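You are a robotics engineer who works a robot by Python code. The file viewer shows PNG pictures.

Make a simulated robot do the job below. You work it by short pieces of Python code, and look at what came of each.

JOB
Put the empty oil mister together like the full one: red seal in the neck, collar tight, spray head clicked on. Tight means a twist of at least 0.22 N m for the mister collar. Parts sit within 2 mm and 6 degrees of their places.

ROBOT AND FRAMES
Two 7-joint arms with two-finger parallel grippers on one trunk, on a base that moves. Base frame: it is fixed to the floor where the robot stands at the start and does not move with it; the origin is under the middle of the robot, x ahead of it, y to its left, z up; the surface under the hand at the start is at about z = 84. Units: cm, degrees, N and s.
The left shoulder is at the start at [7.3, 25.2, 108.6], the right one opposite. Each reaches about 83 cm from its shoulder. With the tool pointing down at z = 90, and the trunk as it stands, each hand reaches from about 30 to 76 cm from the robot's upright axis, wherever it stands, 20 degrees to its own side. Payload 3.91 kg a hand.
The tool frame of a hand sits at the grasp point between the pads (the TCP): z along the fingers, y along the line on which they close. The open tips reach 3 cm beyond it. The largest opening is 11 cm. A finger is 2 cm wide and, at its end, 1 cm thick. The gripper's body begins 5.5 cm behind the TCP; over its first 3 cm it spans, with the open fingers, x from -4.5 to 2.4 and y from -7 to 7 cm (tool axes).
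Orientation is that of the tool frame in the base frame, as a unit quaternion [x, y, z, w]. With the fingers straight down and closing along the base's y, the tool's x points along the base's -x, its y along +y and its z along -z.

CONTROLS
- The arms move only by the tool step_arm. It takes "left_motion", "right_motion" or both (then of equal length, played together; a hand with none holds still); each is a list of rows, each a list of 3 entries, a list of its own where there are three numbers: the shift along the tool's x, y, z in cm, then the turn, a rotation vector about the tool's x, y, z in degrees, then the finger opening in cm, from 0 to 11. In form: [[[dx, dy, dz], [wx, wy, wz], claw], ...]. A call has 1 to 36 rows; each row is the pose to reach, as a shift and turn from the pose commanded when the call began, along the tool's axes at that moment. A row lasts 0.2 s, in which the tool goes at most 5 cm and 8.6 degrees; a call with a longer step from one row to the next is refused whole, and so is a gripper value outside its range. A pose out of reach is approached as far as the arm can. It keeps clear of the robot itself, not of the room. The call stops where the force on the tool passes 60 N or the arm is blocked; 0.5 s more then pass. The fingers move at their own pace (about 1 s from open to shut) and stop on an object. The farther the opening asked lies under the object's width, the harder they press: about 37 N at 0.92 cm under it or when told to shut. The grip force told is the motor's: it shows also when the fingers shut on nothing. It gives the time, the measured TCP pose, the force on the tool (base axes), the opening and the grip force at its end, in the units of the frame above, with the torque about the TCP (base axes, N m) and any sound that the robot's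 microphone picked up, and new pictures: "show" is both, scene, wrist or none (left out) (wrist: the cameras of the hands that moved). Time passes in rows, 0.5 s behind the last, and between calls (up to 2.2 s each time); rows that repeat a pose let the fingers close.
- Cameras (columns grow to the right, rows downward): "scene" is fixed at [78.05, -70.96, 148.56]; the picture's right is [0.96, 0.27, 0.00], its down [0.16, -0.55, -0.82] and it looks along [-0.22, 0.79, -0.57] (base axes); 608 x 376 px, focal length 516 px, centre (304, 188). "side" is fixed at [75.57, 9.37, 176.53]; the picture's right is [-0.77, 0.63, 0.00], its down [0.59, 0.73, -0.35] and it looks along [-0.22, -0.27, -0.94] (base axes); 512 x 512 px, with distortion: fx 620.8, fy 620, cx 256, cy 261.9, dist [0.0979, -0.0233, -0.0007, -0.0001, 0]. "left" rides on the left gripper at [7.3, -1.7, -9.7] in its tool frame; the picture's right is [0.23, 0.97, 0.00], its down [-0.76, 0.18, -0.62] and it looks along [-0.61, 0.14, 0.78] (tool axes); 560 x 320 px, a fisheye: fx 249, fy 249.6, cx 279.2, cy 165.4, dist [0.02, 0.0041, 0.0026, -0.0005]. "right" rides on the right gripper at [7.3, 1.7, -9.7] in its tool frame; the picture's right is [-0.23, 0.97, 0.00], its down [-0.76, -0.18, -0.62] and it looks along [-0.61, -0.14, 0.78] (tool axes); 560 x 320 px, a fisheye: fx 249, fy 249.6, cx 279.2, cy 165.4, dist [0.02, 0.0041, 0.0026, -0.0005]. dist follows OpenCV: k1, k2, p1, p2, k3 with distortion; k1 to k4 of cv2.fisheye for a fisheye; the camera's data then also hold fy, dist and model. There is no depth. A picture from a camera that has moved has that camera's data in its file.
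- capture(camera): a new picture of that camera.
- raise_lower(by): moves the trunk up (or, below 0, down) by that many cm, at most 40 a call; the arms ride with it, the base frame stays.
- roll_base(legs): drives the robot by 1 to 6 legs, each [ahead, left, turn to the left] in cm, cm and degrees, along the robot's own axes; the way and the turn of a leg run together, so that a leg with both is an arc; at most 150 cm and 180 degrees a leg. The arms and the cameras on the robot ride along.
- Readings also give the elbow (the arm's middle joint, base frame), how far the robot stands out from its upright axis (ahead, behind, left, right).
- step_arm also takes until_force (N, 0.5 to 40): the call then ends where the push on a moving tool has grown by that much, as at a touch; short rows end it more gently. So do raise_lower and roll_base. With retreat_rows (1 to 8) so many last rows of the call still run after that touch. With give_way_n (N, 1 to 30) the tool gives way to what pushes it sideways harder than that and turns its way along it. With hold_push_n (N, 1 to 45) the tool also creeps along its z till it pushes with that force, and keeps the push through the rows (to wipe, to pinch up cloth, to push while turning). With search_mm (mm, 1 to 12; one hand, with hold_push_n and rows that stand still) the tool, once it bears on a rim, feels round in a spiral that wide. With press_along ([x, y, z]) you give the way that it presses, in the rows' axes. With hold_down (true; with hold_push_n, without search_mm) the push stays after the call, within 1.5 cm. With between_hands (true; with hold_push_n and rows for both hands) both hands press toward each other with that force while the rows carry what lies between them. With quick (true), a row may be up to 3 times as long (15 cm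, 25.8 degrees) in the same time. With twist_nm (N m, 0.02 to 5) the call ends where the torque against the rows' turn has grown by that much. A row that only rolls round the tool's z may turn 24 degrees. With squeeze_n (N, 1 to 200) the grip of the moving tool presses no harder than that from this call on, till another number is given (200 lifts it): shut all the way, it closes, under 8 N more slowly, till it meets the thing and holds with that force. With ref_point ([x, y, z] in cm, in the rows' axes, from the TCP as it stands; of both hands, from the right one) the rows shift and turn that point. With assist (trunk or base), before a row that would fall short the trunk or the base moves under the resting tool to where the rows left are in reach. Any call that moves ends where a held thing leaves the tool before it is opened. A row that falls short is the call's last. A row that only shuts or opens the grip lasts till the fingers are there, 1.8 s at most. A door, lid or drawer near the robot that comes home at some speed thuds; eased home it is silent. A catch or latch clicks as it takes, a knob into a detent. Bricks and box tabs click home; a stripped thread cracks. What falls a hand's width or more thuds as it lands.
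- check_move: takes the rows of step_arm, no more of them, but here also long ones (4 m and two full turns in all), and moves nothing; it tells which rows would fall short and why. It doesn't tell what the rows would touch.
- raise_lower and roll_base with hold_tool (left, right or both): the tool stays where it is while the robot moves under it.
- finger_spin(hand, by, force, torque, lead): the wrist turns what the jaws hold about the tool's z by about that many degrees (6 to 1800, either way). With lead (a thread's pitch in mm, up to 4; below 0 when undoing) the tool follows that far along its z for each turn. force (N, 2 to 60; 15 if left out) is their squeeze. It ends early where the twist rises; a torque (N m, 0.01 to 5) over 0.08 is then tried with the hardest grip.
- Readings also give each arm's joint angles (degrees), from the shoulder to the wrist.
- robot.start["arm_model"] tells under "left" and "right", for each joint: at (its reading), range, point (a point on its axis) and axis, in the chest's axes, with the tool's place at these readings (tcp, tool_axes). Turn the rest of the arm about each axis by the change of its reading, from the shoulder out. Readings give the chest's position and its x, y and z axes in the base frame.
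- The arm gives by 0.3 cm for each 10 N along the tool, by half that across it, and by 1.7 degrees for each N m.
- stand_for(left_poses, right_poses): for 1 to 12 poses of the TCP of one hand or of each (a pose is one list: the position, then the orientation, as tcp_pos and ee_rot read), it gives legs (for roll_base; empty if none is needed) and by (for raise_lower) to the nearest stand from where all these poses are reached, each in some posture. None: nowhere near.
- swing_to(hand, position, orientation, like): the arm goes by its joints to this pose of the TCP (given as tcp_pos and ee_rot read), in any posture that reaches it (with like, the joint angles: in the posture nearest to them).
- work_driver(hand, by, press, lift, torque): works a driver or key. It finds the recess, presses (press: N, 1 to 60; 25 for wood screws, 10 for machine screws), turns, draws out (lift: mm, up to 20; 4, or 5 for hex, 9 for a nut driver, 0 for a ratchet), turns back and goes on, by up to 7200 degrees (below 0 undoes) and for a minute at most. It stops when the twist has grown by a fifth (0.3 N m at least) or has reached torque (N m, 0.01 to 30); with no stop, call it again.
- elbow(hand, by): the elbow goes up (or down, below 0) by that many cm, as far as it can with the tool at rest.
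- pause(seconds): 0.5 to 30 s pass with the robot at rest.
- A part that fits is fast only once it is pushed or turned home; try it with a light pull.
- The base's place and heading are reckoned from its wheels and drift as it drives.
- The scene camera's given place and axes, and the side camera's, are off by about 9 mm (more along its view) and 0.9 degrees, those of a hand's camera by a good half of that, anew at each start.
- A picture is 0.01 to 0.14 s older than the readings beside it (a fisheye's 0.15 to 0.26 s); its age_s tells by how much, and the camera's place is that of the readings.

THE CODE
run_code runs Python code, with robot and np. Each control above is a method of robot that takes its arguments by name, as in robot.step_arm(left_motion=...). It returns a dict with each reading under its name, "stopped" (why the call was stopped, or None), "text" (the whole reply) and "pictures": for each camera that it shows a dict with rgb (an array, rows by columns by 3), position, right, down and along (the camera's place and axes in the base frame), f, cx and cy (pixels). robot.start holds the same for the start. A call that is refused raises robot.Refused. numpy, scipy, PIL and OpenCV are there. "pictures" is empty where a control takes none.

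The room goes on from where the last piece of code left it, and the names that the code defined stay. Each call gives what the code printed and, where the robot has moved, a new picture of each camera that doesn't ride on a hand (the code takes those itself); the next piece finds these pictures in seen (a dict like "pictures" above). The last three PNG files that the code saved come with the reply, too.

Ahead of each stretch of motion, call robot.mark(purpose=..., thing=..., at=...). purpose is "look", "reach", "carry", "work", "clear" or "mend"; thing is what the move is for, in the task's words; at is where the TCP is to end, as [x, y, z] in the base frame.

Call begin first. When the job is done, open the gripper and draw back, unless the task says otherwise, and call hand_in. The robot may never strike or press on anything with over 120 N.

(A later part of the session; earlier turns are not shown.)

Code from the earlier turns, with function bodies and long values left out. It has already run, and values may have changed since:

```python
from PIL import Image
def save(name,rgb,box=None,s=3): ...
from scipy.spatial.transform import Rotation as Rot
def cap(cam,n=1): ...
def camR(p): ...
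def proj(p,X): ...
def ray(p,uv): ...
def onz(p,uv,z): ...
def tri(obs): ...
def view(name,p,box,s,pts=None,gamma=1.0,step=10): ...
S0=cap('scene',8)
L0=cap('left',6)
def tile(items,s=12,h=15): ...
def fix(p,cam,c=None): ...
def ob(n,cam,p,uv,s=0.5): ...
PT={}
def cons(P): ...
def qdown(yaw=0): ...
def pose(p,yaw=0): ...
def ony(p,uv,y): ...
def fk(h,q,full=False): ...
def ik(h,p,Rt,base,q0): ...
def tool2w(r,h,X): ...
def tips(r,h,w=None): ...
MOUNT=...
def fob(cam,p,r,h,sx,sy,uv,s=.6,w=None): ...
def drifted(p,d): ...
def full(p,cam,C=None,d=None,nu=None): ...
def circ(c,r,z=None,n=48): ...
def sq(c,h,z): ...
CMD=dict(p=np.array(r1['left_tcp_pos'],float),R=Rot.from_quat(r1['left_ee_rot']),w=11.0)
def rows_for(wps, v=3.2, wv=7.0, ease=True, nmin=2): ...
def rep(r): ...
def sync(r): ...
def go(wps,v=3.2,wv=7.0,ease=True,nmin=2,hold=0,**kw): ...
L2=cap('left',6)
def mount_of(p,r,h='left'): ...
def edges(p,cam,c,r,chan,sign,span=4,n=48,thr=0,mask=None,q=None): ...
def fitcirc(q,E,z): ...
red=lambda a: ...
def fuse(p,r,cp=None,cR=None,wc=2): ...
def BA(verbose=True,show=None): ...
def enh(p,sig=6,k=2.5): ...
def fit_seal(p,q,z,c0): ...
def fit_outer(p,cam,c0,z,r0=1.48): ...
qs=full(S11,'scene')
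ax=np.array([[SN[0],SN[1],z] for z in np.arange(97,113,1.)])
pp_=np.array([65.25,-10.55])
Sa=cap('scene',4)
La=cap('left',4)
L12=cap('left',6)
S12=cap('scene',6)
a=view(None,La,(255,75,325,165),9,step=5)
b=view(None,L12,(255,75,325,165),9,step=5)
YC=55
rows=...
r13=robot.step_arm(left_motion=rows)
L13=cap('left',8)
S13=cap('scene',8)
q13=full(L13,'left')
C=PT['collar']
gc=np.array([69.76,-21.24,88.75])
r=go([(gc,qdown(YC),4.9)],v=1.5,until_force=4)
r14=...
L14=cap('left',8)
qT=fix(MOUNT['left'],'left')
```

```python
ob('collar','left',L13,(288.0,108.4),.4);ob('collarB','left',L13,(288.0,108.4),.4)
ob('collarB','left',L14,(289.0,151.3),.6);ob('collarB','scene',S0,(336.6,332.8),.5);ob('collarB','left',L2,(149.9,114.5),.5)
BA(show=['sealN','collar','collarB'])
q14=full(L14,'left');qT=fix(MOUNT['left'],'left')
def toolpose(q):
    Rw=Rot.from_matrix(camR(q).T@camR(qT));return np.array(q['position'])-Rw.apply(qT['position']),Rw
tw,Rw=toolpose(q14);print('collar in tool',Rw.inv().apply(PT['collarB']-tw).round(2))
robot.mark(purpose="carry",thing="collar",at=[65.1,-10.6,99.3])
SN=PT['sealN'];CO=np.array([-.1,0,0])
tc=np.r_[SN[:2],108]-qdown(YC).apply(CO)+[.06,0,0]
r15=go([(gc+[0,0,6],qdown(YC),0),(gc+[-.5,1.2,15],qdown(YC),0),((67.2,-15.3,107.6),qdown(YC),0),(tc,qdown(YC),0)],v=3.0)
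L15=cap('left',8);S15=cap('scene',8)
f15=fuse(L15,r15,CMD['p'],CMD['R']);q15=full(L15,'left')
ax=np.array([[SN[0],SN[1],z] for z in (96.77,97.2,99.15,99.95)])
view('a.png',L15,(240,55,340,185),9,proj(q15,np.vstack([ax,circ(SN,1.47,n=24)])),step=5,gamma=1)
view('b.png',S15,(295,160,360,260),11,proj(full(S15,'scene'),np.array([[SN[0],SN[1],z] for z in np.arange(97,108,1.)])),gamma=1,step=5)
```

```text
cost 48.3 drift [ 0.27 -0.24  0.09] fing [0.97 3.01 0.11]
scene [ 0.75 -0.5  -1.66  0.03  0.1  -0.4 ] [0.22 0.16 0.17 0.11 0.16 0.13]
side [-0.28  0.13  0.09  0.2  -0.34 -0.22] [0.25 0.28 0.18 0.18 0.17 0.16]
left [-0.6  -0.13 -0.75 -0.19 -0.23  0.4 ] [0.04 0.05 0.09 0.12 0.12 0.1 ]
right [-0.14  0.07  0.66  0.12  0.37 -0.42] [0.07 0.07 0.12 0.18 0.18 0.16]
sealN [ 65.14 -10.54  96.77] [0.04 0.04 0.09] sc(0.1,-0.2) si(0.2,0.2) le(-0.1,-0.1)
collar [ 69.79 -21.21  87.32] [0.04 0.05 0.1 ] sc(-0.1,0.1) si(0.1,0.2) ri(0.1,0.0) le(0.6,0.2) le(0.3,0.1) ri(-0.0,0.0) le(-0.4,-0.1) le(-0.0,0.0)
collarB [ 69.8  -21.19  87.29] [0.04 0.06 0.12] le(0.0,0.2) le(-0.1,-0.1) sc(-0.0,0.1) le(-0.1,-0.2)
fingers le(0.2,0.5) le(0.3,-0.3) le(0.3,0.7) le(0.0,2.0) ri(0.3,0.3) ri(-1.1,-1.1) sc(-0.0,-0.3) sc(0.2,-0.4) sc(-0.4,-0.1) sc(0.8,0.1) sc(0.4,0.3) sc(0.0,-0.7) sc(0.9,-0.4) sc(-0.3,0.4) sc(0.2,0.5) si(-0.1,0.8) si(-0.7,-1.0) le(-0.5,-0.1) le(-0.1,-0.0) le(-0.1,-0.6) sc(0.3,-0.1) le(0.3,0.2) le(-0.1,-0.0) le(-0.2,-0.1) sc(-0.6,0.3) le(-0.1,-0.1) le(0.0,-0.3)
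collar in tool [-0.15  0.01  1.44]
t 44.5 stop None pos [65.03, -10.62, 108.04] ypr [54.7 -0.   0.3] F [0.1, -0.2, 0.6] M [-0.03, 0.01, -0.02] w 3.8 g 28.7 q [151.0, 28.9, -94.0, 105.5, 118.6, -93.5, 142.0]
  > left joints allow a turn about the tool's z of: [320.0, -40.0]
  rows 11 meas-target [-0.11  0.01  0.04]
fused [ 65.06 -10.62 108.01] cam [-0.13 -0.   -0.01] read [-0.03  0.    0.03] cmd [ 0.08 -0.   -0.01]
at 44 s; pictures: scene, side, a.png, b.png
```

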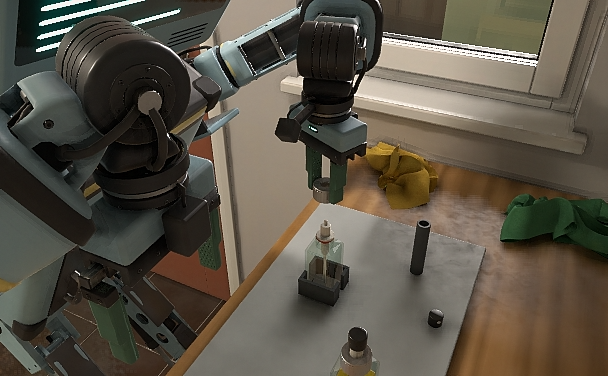

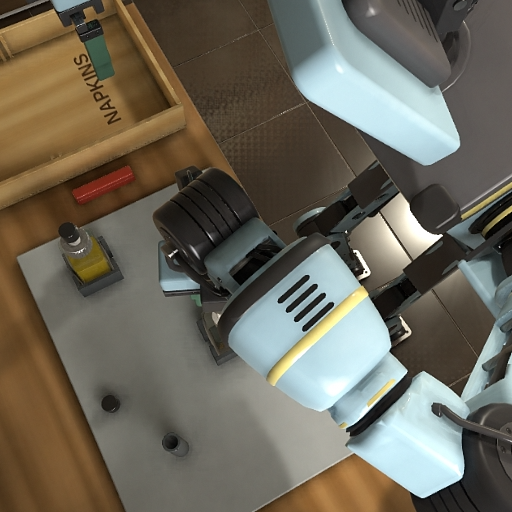

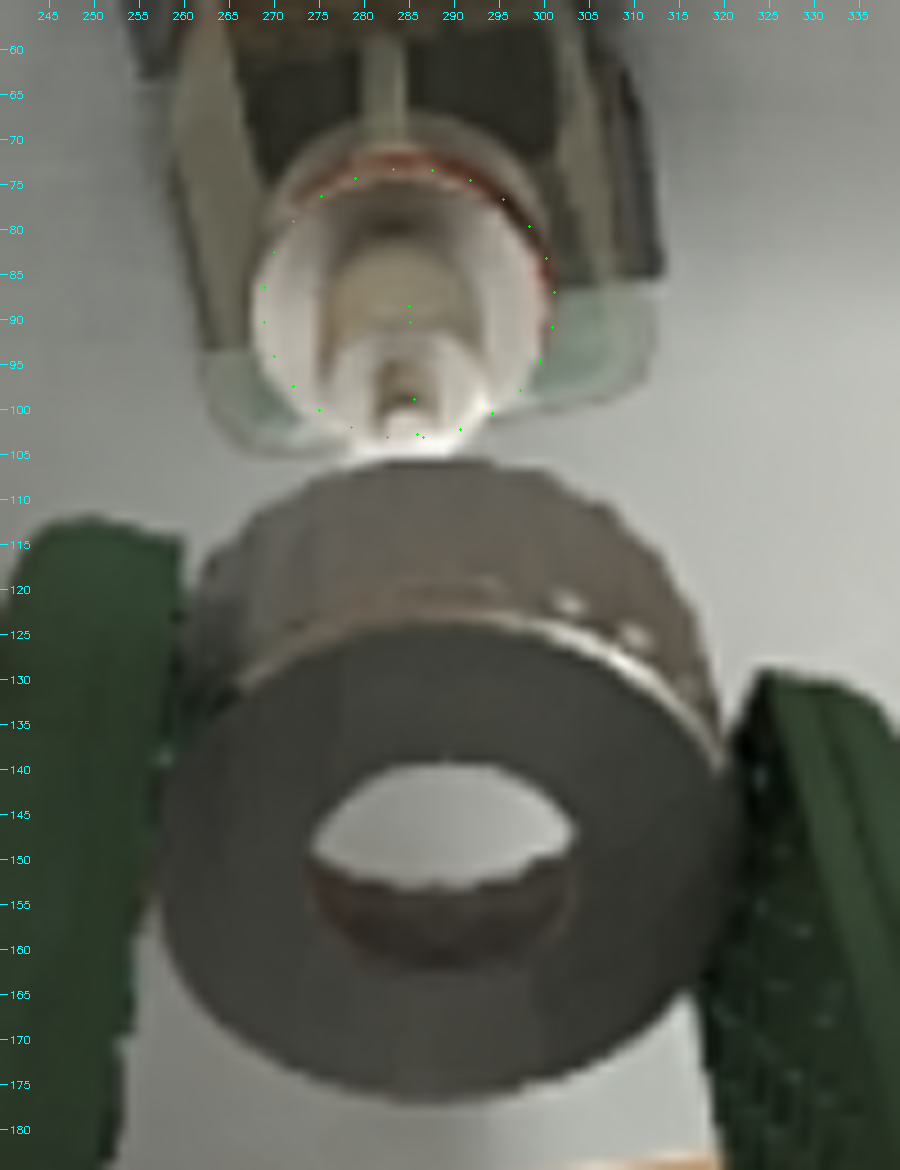

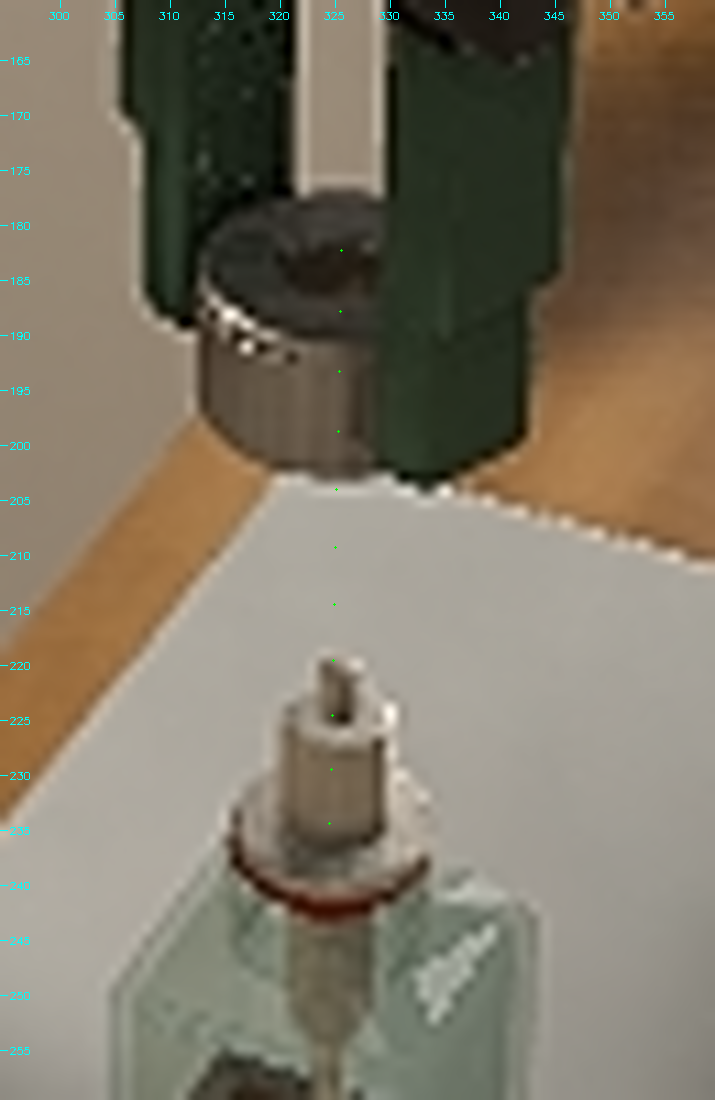

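```python
white=lambda a:a[...,2]
a=view(None,L15,(262,62,308,110),16,step=5,gamma=1.2);b=view(None,S15,(302,205,348,253),16,step=5)
Image.fromarray(np.hstack([a,b])).save('a.png')
view('b.png',L15,(235,10,335,100),10,proj(q15,[PT[n] for n in PT]),step=5,gamma=.7)
lum=lambda a:a.mean(-1)
for zt in (1.34,1.44):
    c=np.array([-.15,0,zt])
    for it in range(2):
        E=edges(L15,'left',c,1.9,lum,1,q=qT,span=3,mask=lambda e:e[1]>166 and 262<e[0]<314)
        E2=edges(L15,'left',c,.85,lum,-1,q=qT,span=3,mask=lambda e:e[1]<146)
        X=np.array([onz(qT,e,zt) for e in E])[:,:2];X2=np.array([onz(qT,e,zt) for e in E2])[:,:2]
    E3=edges(L15,'left',c,.85,lum,1,q=qT,span=3,mask=lambda e:e[1]>157)
    print(zt,fitcirc(qT,np.vstack([E2,E3]),zt),fitcirc(qT,E,zt))
```

```text
1.34 (array([-0.0875962 , -0.01080362,  0.81250468]), np.float64(0.027055702078540817)) (array([-0.15404067, -0.00476077,  1.87174936]), np.float64(0.016160992509185127))
1.44 (array([-0.15649593,  0.00782742,  0.81956005]), np.float64(0.02577108578955516)) (array([-0.2325406 ,  0.01830676,  1.87858082]), np.float64(0.016336592618345667))
at 44 s; pictures: a.png, b.png
```

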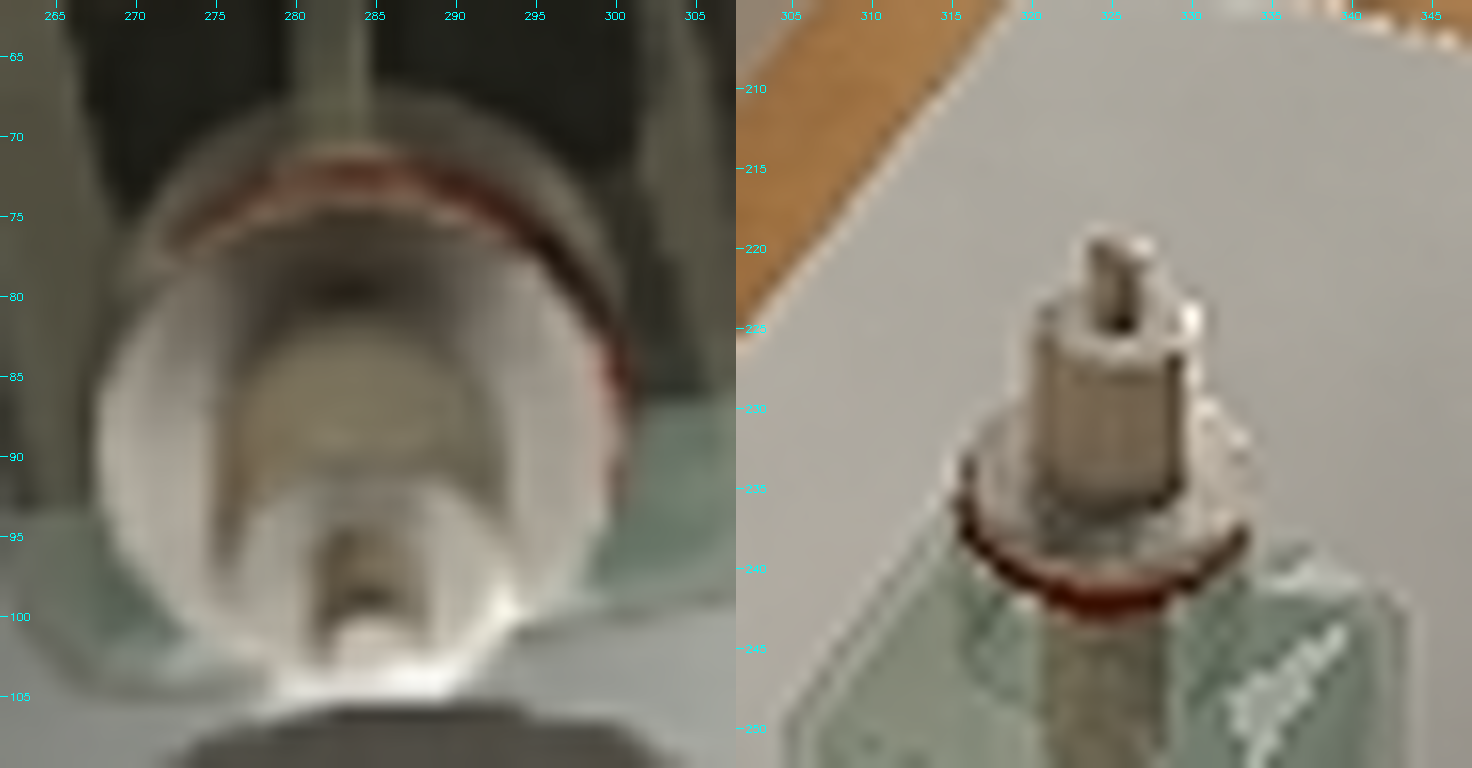

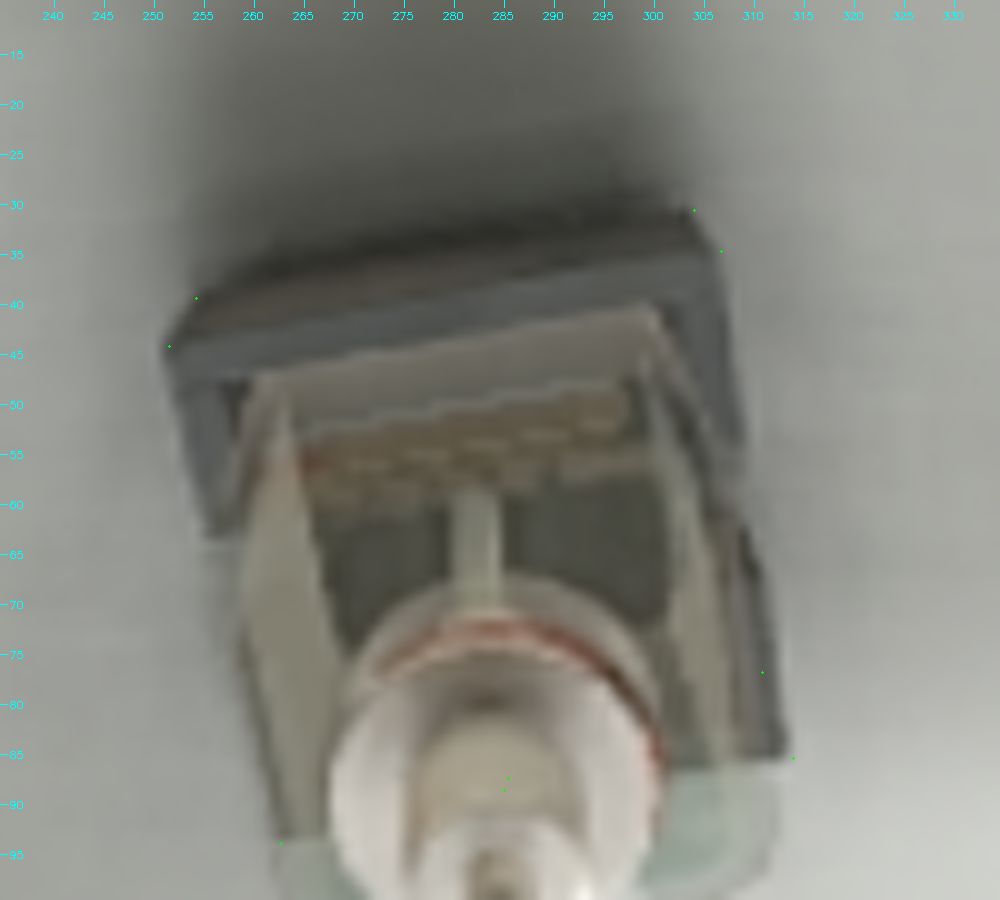

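```python
cx=tc[:2]+[.05,-.11]
r=go([((*cx,105),qdown(YC),0),((*cx,101.6),qdown(YC),0)],v=1.6)
r16=go([((*cx,98.7),qdown(YC),0)],v=.22,ease=False,until_force=4)
L16=cap('left',6);S16=cap('scene',6)
view('a.png',L16,(240,80,340,190),9,step=5,gamma=.8)
view('b.png',S16,(295,195,360,265),12,gamma=.8,step=5)
```

```text
t 46.4 stop None pos [65.21, -10.76, 101.61] ypr [54.7 -0.   0.3] F [0.0, -0.3, -0.7] M [0.03, 0.03, 0.03] w 3.8 g 28.0 q [145.5, 29.5, -98.1, 110.6, 112.0, -87.0, 144.3]
  > left joints allow a turn about the tool's z of: [320.0, -40.0]
  rows 7 meas-target [ 0.02 -0.02  0.01]
t 48.6 stop stopped in row 9 (left hand): the force on the tool changed by as much as was asked; the commanded pose now lies on the row's line, as far along as the tool got pos [65.21, -10.76, 100.37] ypr [54.7 -0.   0.3] F [-0.4, 0.8, -0.8] M [0.02, -0.01, 0.01] w 3.8 g 28.2 q [144.1, 29.5, -98.8, 111.4, 110.4, -85.8, 144.9]
  > left joints allow a turn about the tool's z of: [320.0, -40.0]
  > stopped in row 9 (left hand): the force on the tool changed by as much as was asked; the commanded pose now lies on the row's line, as far along as the tool got
  rows 14 meas-target [ 0.02 -0.02  1.67]
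at 49 s; pictures: scene, side, a.png, b.png
```

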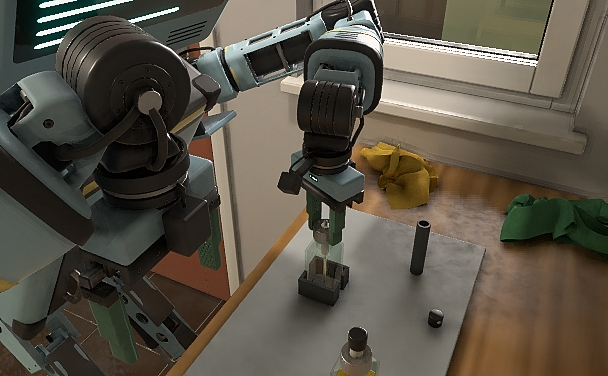

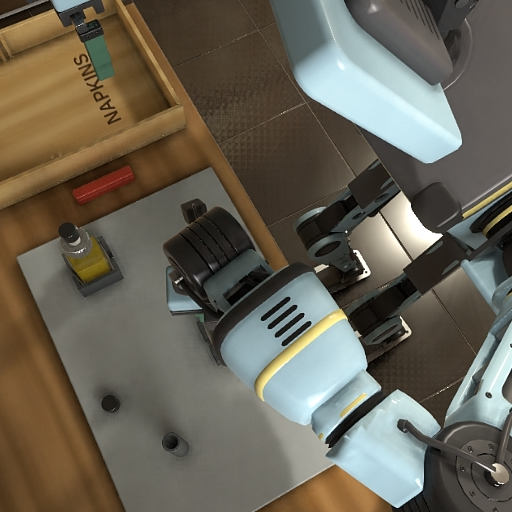

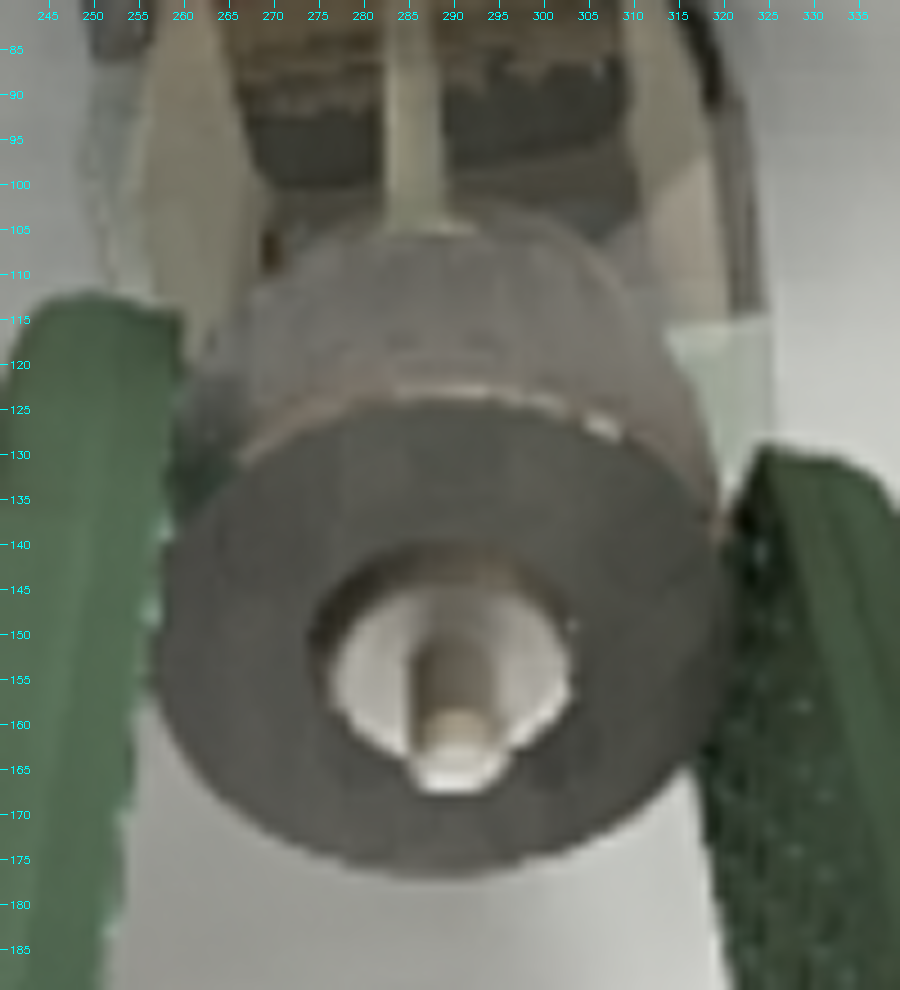

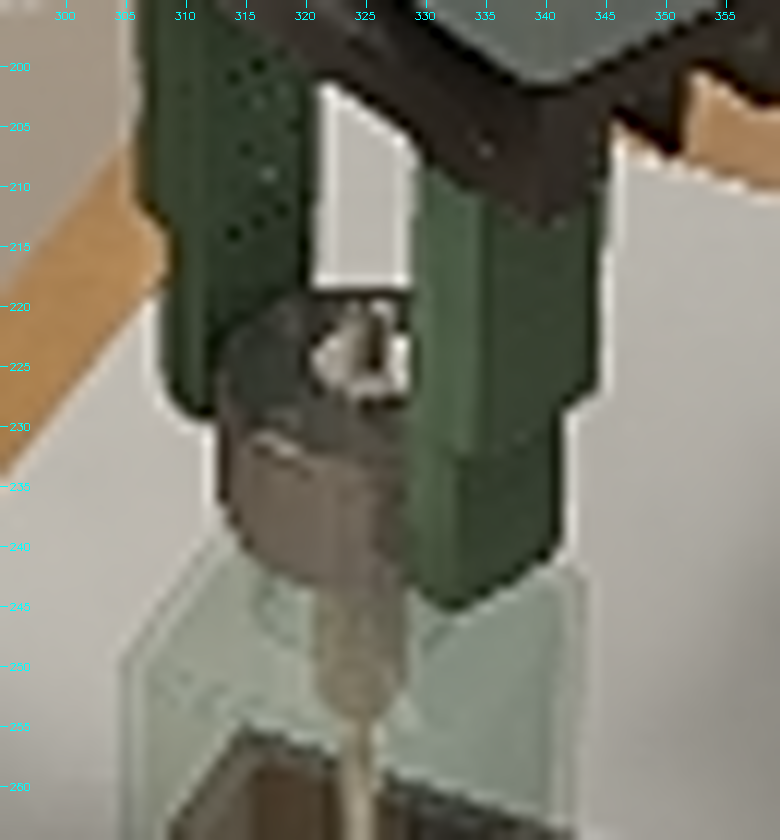

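```python
f16=fuse(L16,r16,np.r_[cx,100.37]+[-.07,0,0],qdown(YC));q16=full(L16,'left')
view('a.png',enh(L16,8,2),(235,45,340,135),10,proj(q16,np.vstack([circ(SN,1.45,94.95,n=36),[PT[n] for n in ('h1','h2','h1t','h2t','h4t','h3t')]])),step=5)
tw,Rw=toolpose(q16);print(tw,Rw.inv().apply(SN-tw).round(2))
FH=PT['fullhead']
qs0=full(S0,'scene')
m=np.vstack([circ(FH,1.9,97.3,36),circ(FH,1.9,95.2,36),circ(FH,1.1,100.9,24),circ(FH,1.1,98.9,24)])
a=view(None,S0,(330,320,385,376),12,proj(qs0,m),step=5,gamma=.8);b=view(None,L0,(55,150,110,206),12,proj(full(L0,'left'),m),step=5,gamma=.8)
Image.fromarray(np.hstack([a,b])).save('b.png')
view('c.png',L13,(10,0,150,110),8,proj(q13,m),gamma=.9)
```

```text
fused [ 65.12 -10.79 100.33] cam [-0.09 -0.15 -0.11] read [0.09 0.03 0.04] cmd [0.   0.06 0.04]
[ 65.12136802 -10.79352386 100.33273109] [-0.22  0.12  3.57]
at 49 s; pictures: a.png, b.png, c.png
```

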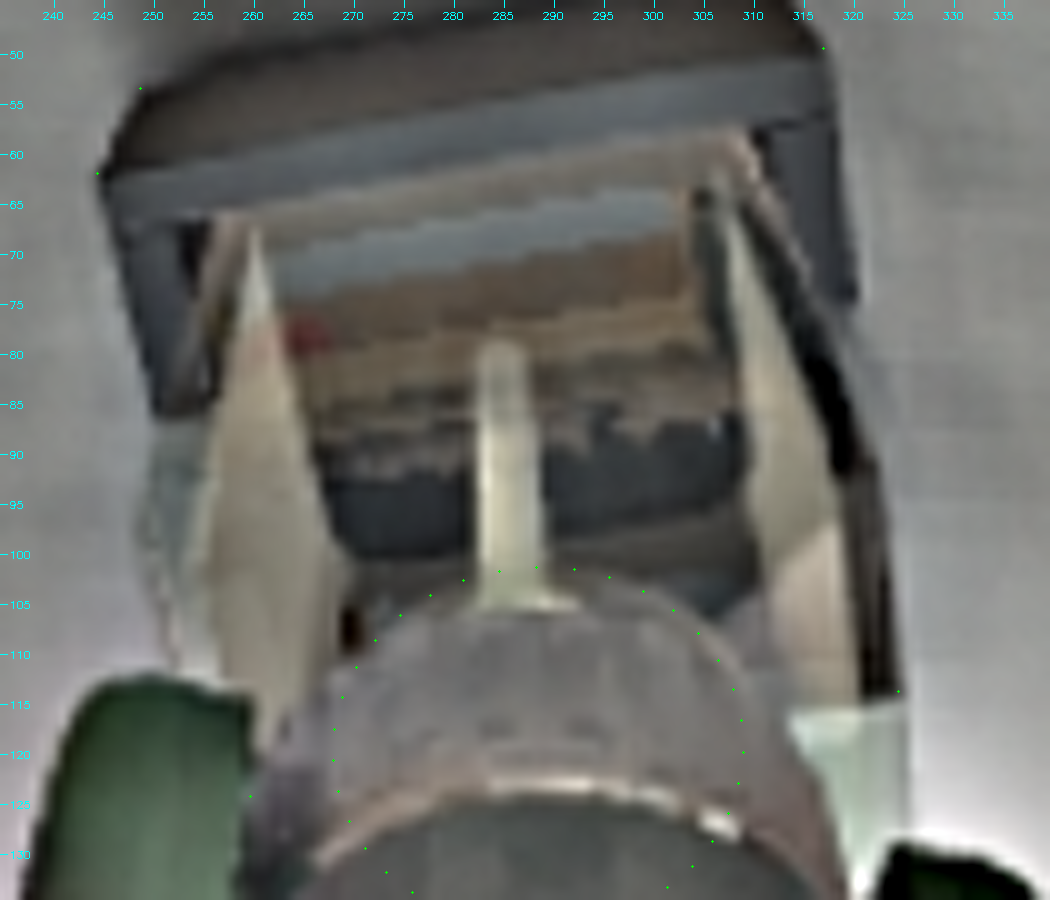

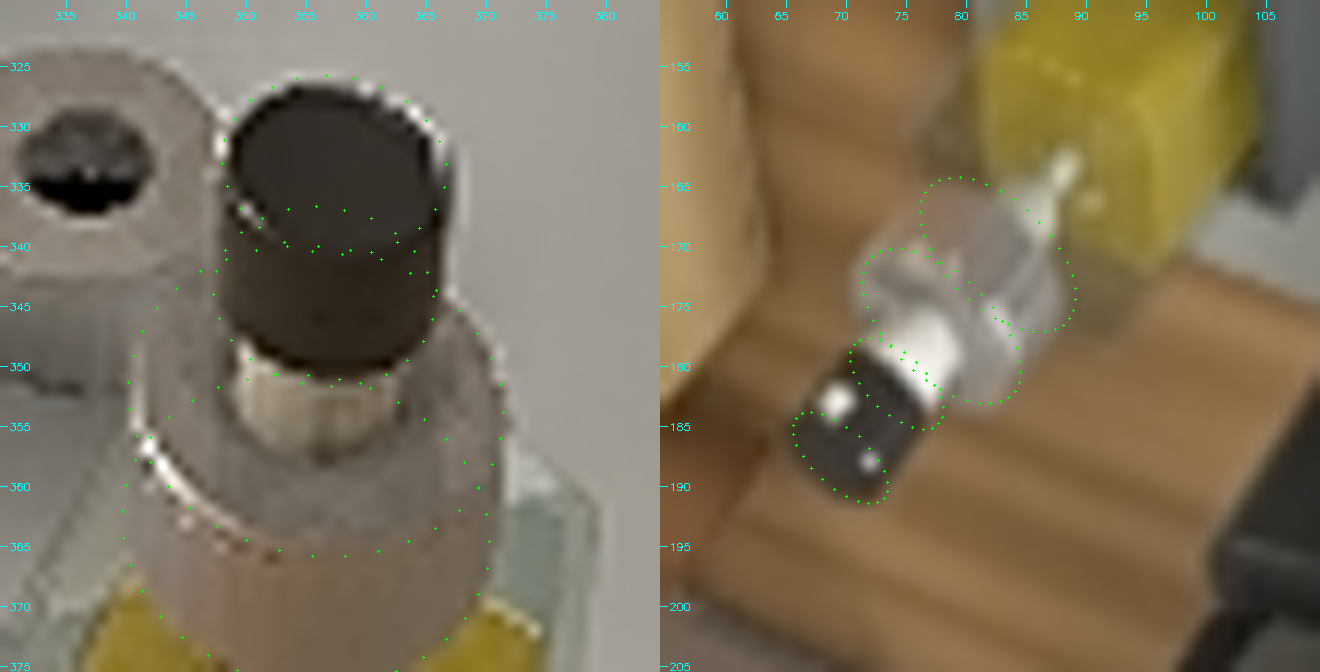

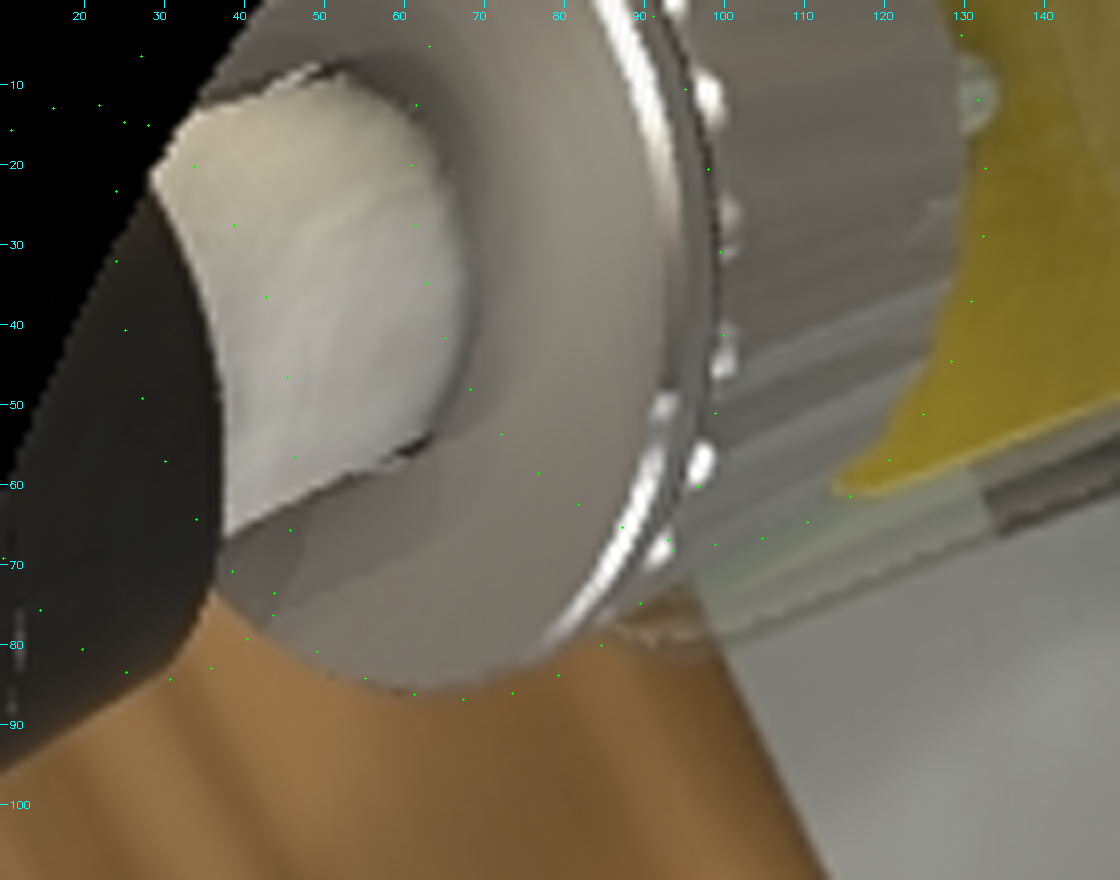

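```python
CMD['p']=np.r_[cx,100.37];CMD['R']=qdown(YC)
cx=cx+[-.045,.13]
r17=go([((*cx,100.33),qdown(YC),0),((*cx,98.7),qdown(YC),0)],v=.17,ease=False,until_force=5)
L17=cap('left',6);S17=cap('scene',6)
f17=fuse(L17,r17);q17=full(L17,'left')
view('a.png',L17,(235,45,340,190),8,proj(q17,[PT[n] for n in ('h1','h2','h1t','h2t','h4t','h3t')]),step=5,gamma=.8)
view('b.png',S17,(295,195,360,265),12,gamma=.8,step=5)
```

```text
t 51.0 stop stopped in row 9 (left hand): the force on the tool changed by as much as was asked; the commanded pose now lies on the row's line, as far along as the tool got pos [65.23, -10.64, 99.58] ypr [54.7  0.   0.2] F [0.3, 0.2, 0.9] M [0.02, -0.05, 0.0] w 3.8 g 28.3 q [143.5, 29.8, -99.0, 112.1, 109.6, -85.4, 145.3]
  > left joints allow a turn about the tool's z of: [320.0, -40.0]
  > stopped in row 9 (left hand): the force on the tool changed by as much as was asked; the commanded pose now lies on the row's line, as far along as the tool got
  rows 11 meas-target [ 0.08 -0.03  0.88]
fused [ 65.15 -10.7   99.67] cam [-0.08 -0.06  0.09] read [ 0.08  0.06 -0.09] cmd None
at 51 s; pictures: scene, side, a.png, b.png
```

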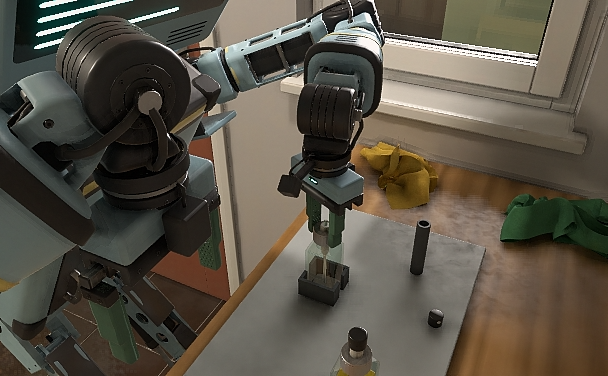

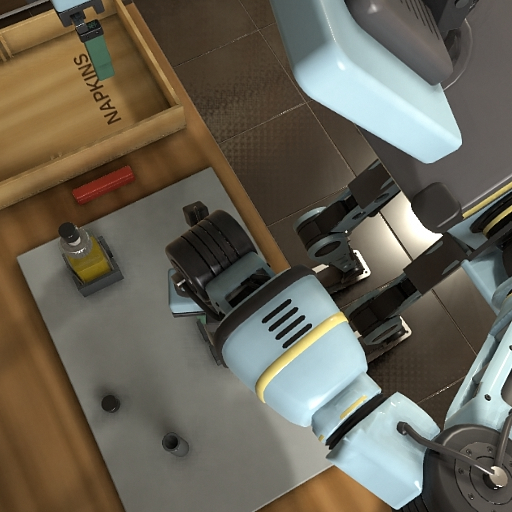

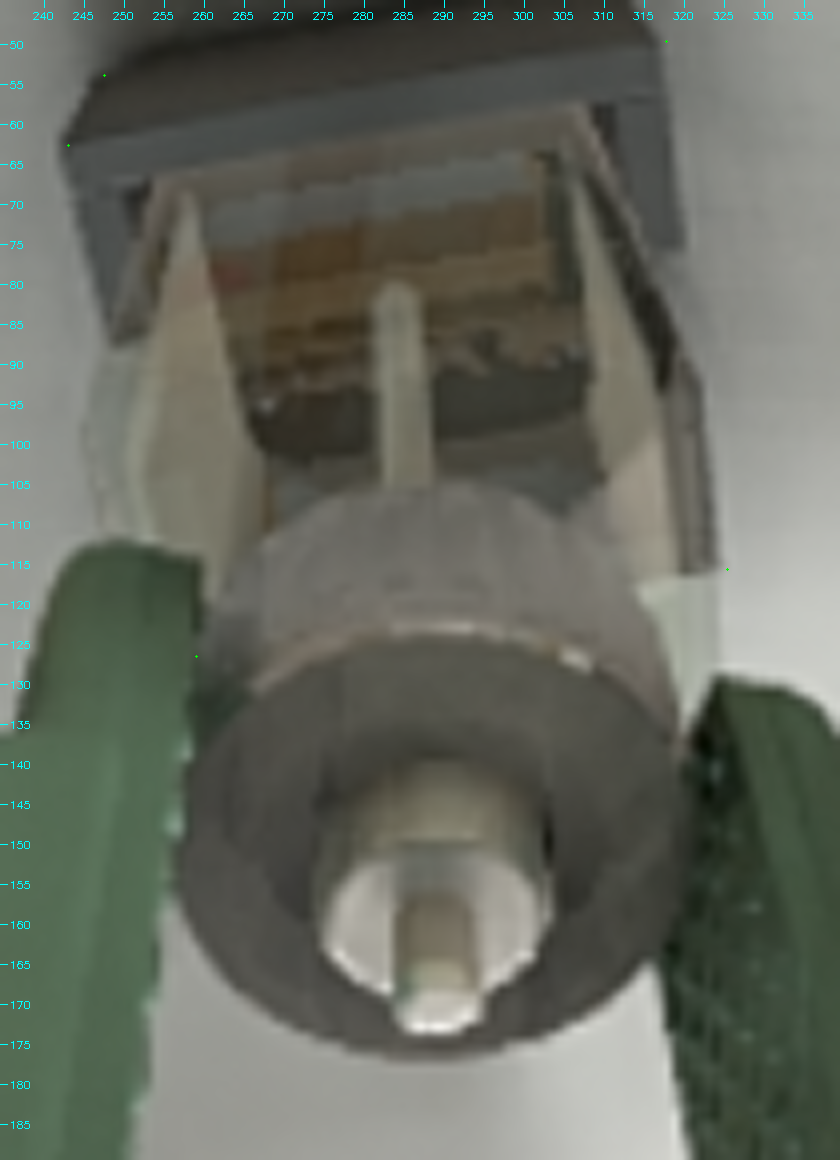

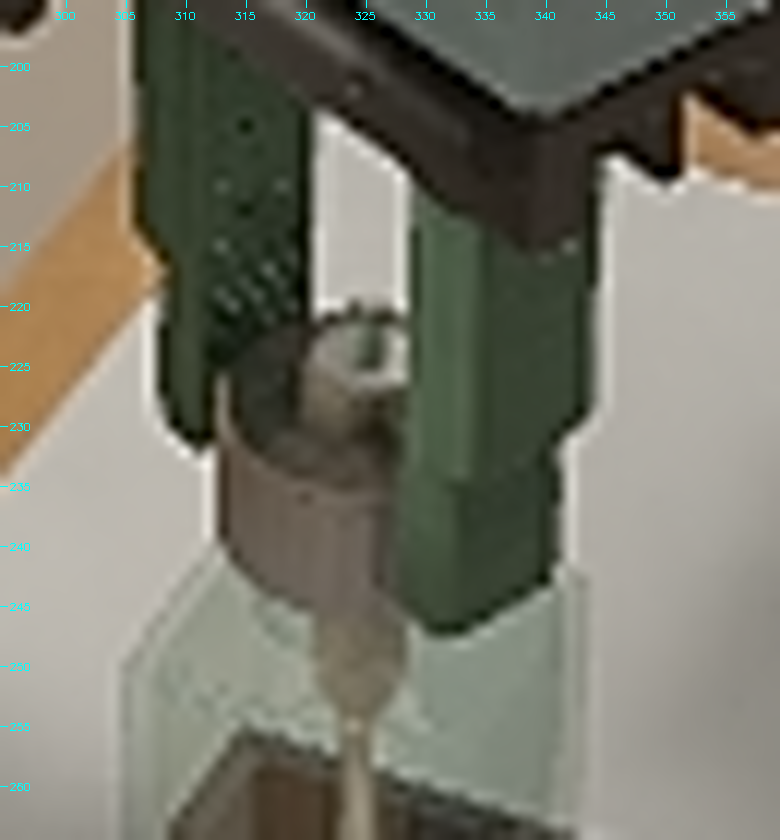

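```python
robot.mark(purpose="work",thing="collar",at=[65.15,-10.6,99.3])
ang=np.cumsum([5,10]+[15]*18+[10,5])
rows=[[[0,0,0],[0,0,float(a)],0] for a in ang]
print(ang[-1])
r18=robot.step_arm(left_motion=rows,hold_push_n=4,twist_nm=0.2,ref_point=[-.14,0,2.4]);rep(r18)
L18=cap('left',6);S18=cap('scene',6)
view('a.png',L18,(215,35,360,190),7,step=10,gamma=.8)
view('b.png',S18,(285,185,365,310),8,gamma=.8,step=5)
```

```text
300
t 55.8 stop None pos [65.26, -10.58, 99.37] ypr [114.7  -0.    0.2] F [-0.1, 0.2, 3.1] M [-0.03, 0.0, 0.0] w 3.8 g 28.8 q [119.3, 28.2, -71.4, 112.1, 96.1, -107.1, -149.8]
  > left joints allow a turn about the tool's z of: [20.0, -320.0]
at 56 s; pictures: scene, side, a.png, b.png
```

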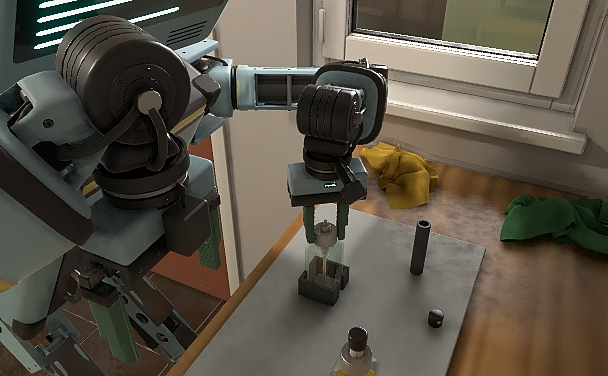

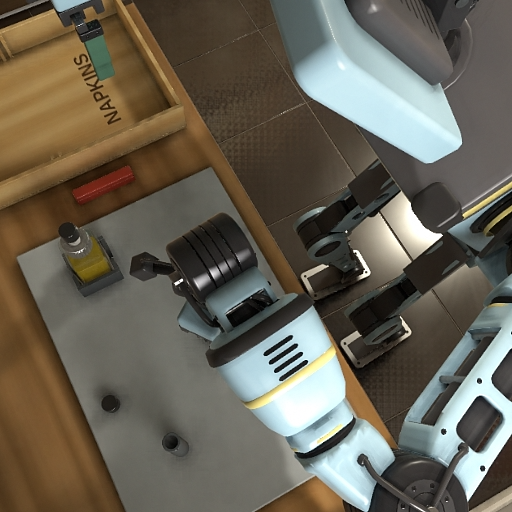

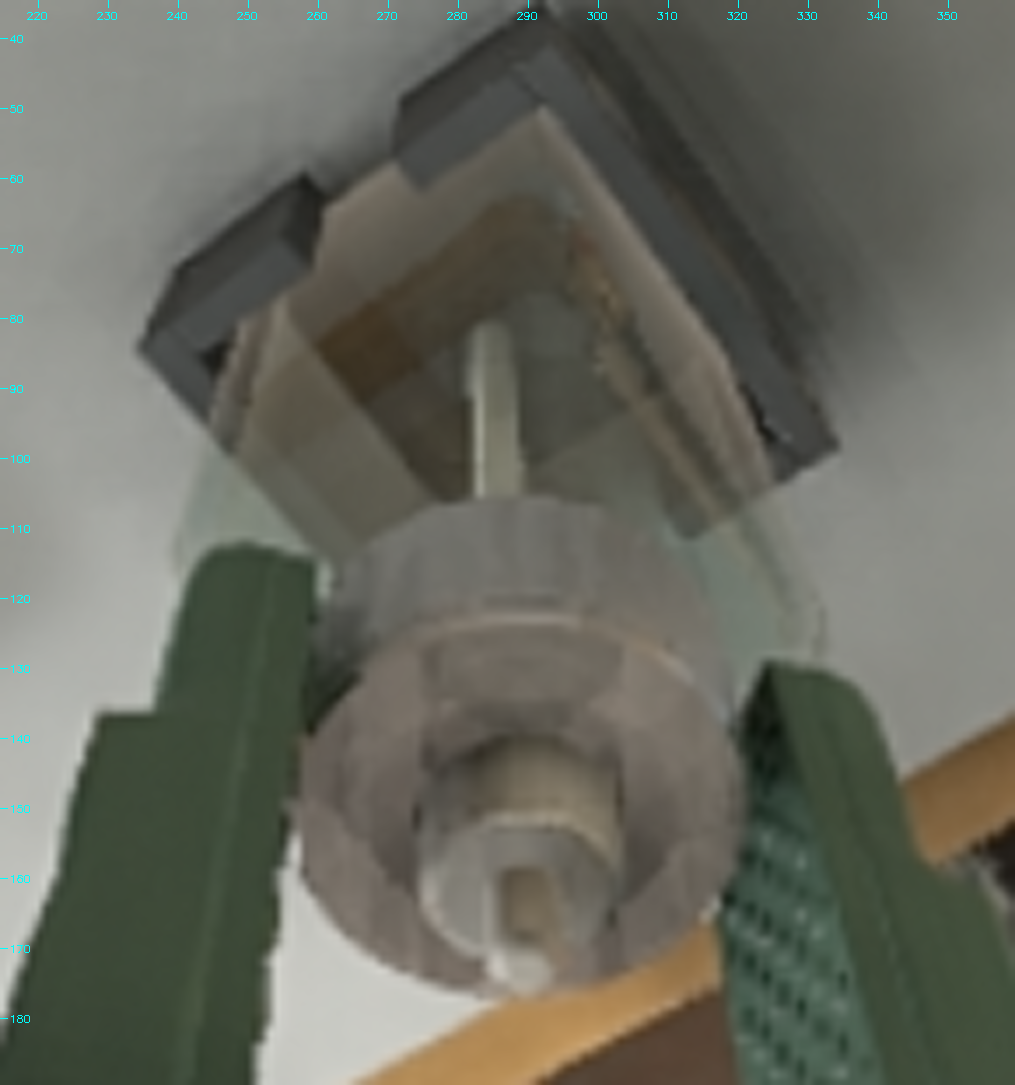

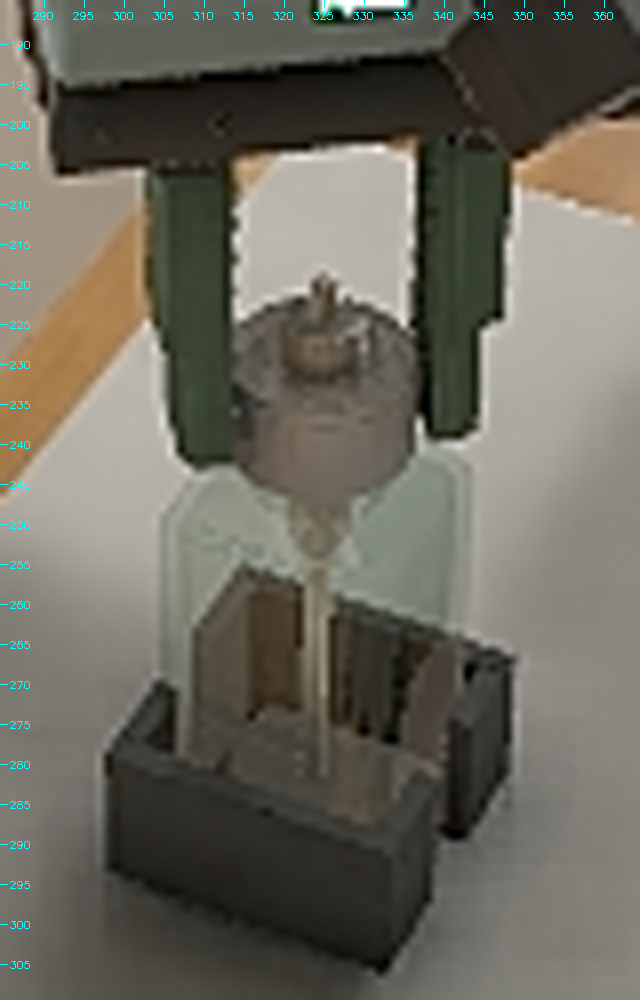

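```python
def windback(total,dx=0,dz=0):
    a=np.cumsum([8,16]+[23]*int((total-24-24)//23));rem=total-a[-1]
    a=list(a)+list(a[-1]+rem*np.array([.5,.83,1.0]))
    rows=[[[dx*.5,0,dz*.5],[0,0,0],5.0],[[dx,0,dz],[0,0,0],5.0]]+[[[dx,0,dz],[0,0,-float(x)],5.0] for x in a]
    rows+=[[[dx,0,dz],[0,0,-float(total)],0]]*2
    r=robot.step_arm(left_motion=rows);rep(r);return r
def screw(total=300,step=15,tw=.2):
    a=[5,15]
    while a[-1]+step<=total-15: a.append(a[-1]+step)
    a+=[total-5,total] if total-5>a[-1] else [total]
    r=robot.step_arm(left_motion=[[[0,0,0],[0,0,float(x)],0] for x in a],hold_push_n=4,twist_nm=tw);rep(r);return r
r=windback(305,dx=-.14,dz=-.08)
La=cap('left',4)
if not r['stopped'] and abs(r['left_wrist_force'][0])<5 and abs(r['left_wrist_force'][1])<5:
    r19=screw(305,15,.15)
L19=cap('left',6);S19=cap('scene',6)
a=view(None,La,(240,90,340,190),6,step=10,gamma=.8);b=view(None,L19,(240,90,340,190),6,step=10,gamma=.8)
Image.fromarray(np.hstack([a,b])).save('a.png')
view('b.png',S19,(285,185,365,310),8,gamma=.8,step=5)
```

```text
t 60.9 stop None pos [65.21, -10.44, 99.4] ypr [59.9 -0.2  0.1] F [0.2, 0.2, 0.3] M [-0.07, -0.03, 0.03] w 3.75 g 29.2 q [143.2, 30.0, -98.8, 112.3, 109.1, -85.6, 150.7]
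  > left joints allow a turn about the tool's z of: [320.0, -20.0]
t 65.8 stop None pos [65.02, -10.49, 99.18] ypr [ 1.149e+02 -2.000e-01  1.000e-01] F [-0.9, -0.2, 3.8] M [0.0, 0.07, 0.02] w 3.75 g 29.1 q [119.0, 28.3, -71.3, 112.4, 95.8, -107.2, -149.8]
  > left joints allow a turn about the tool's z of: [20.0, -320.0]
at 66 s; pictures: scene, side, a.png, b.png
```

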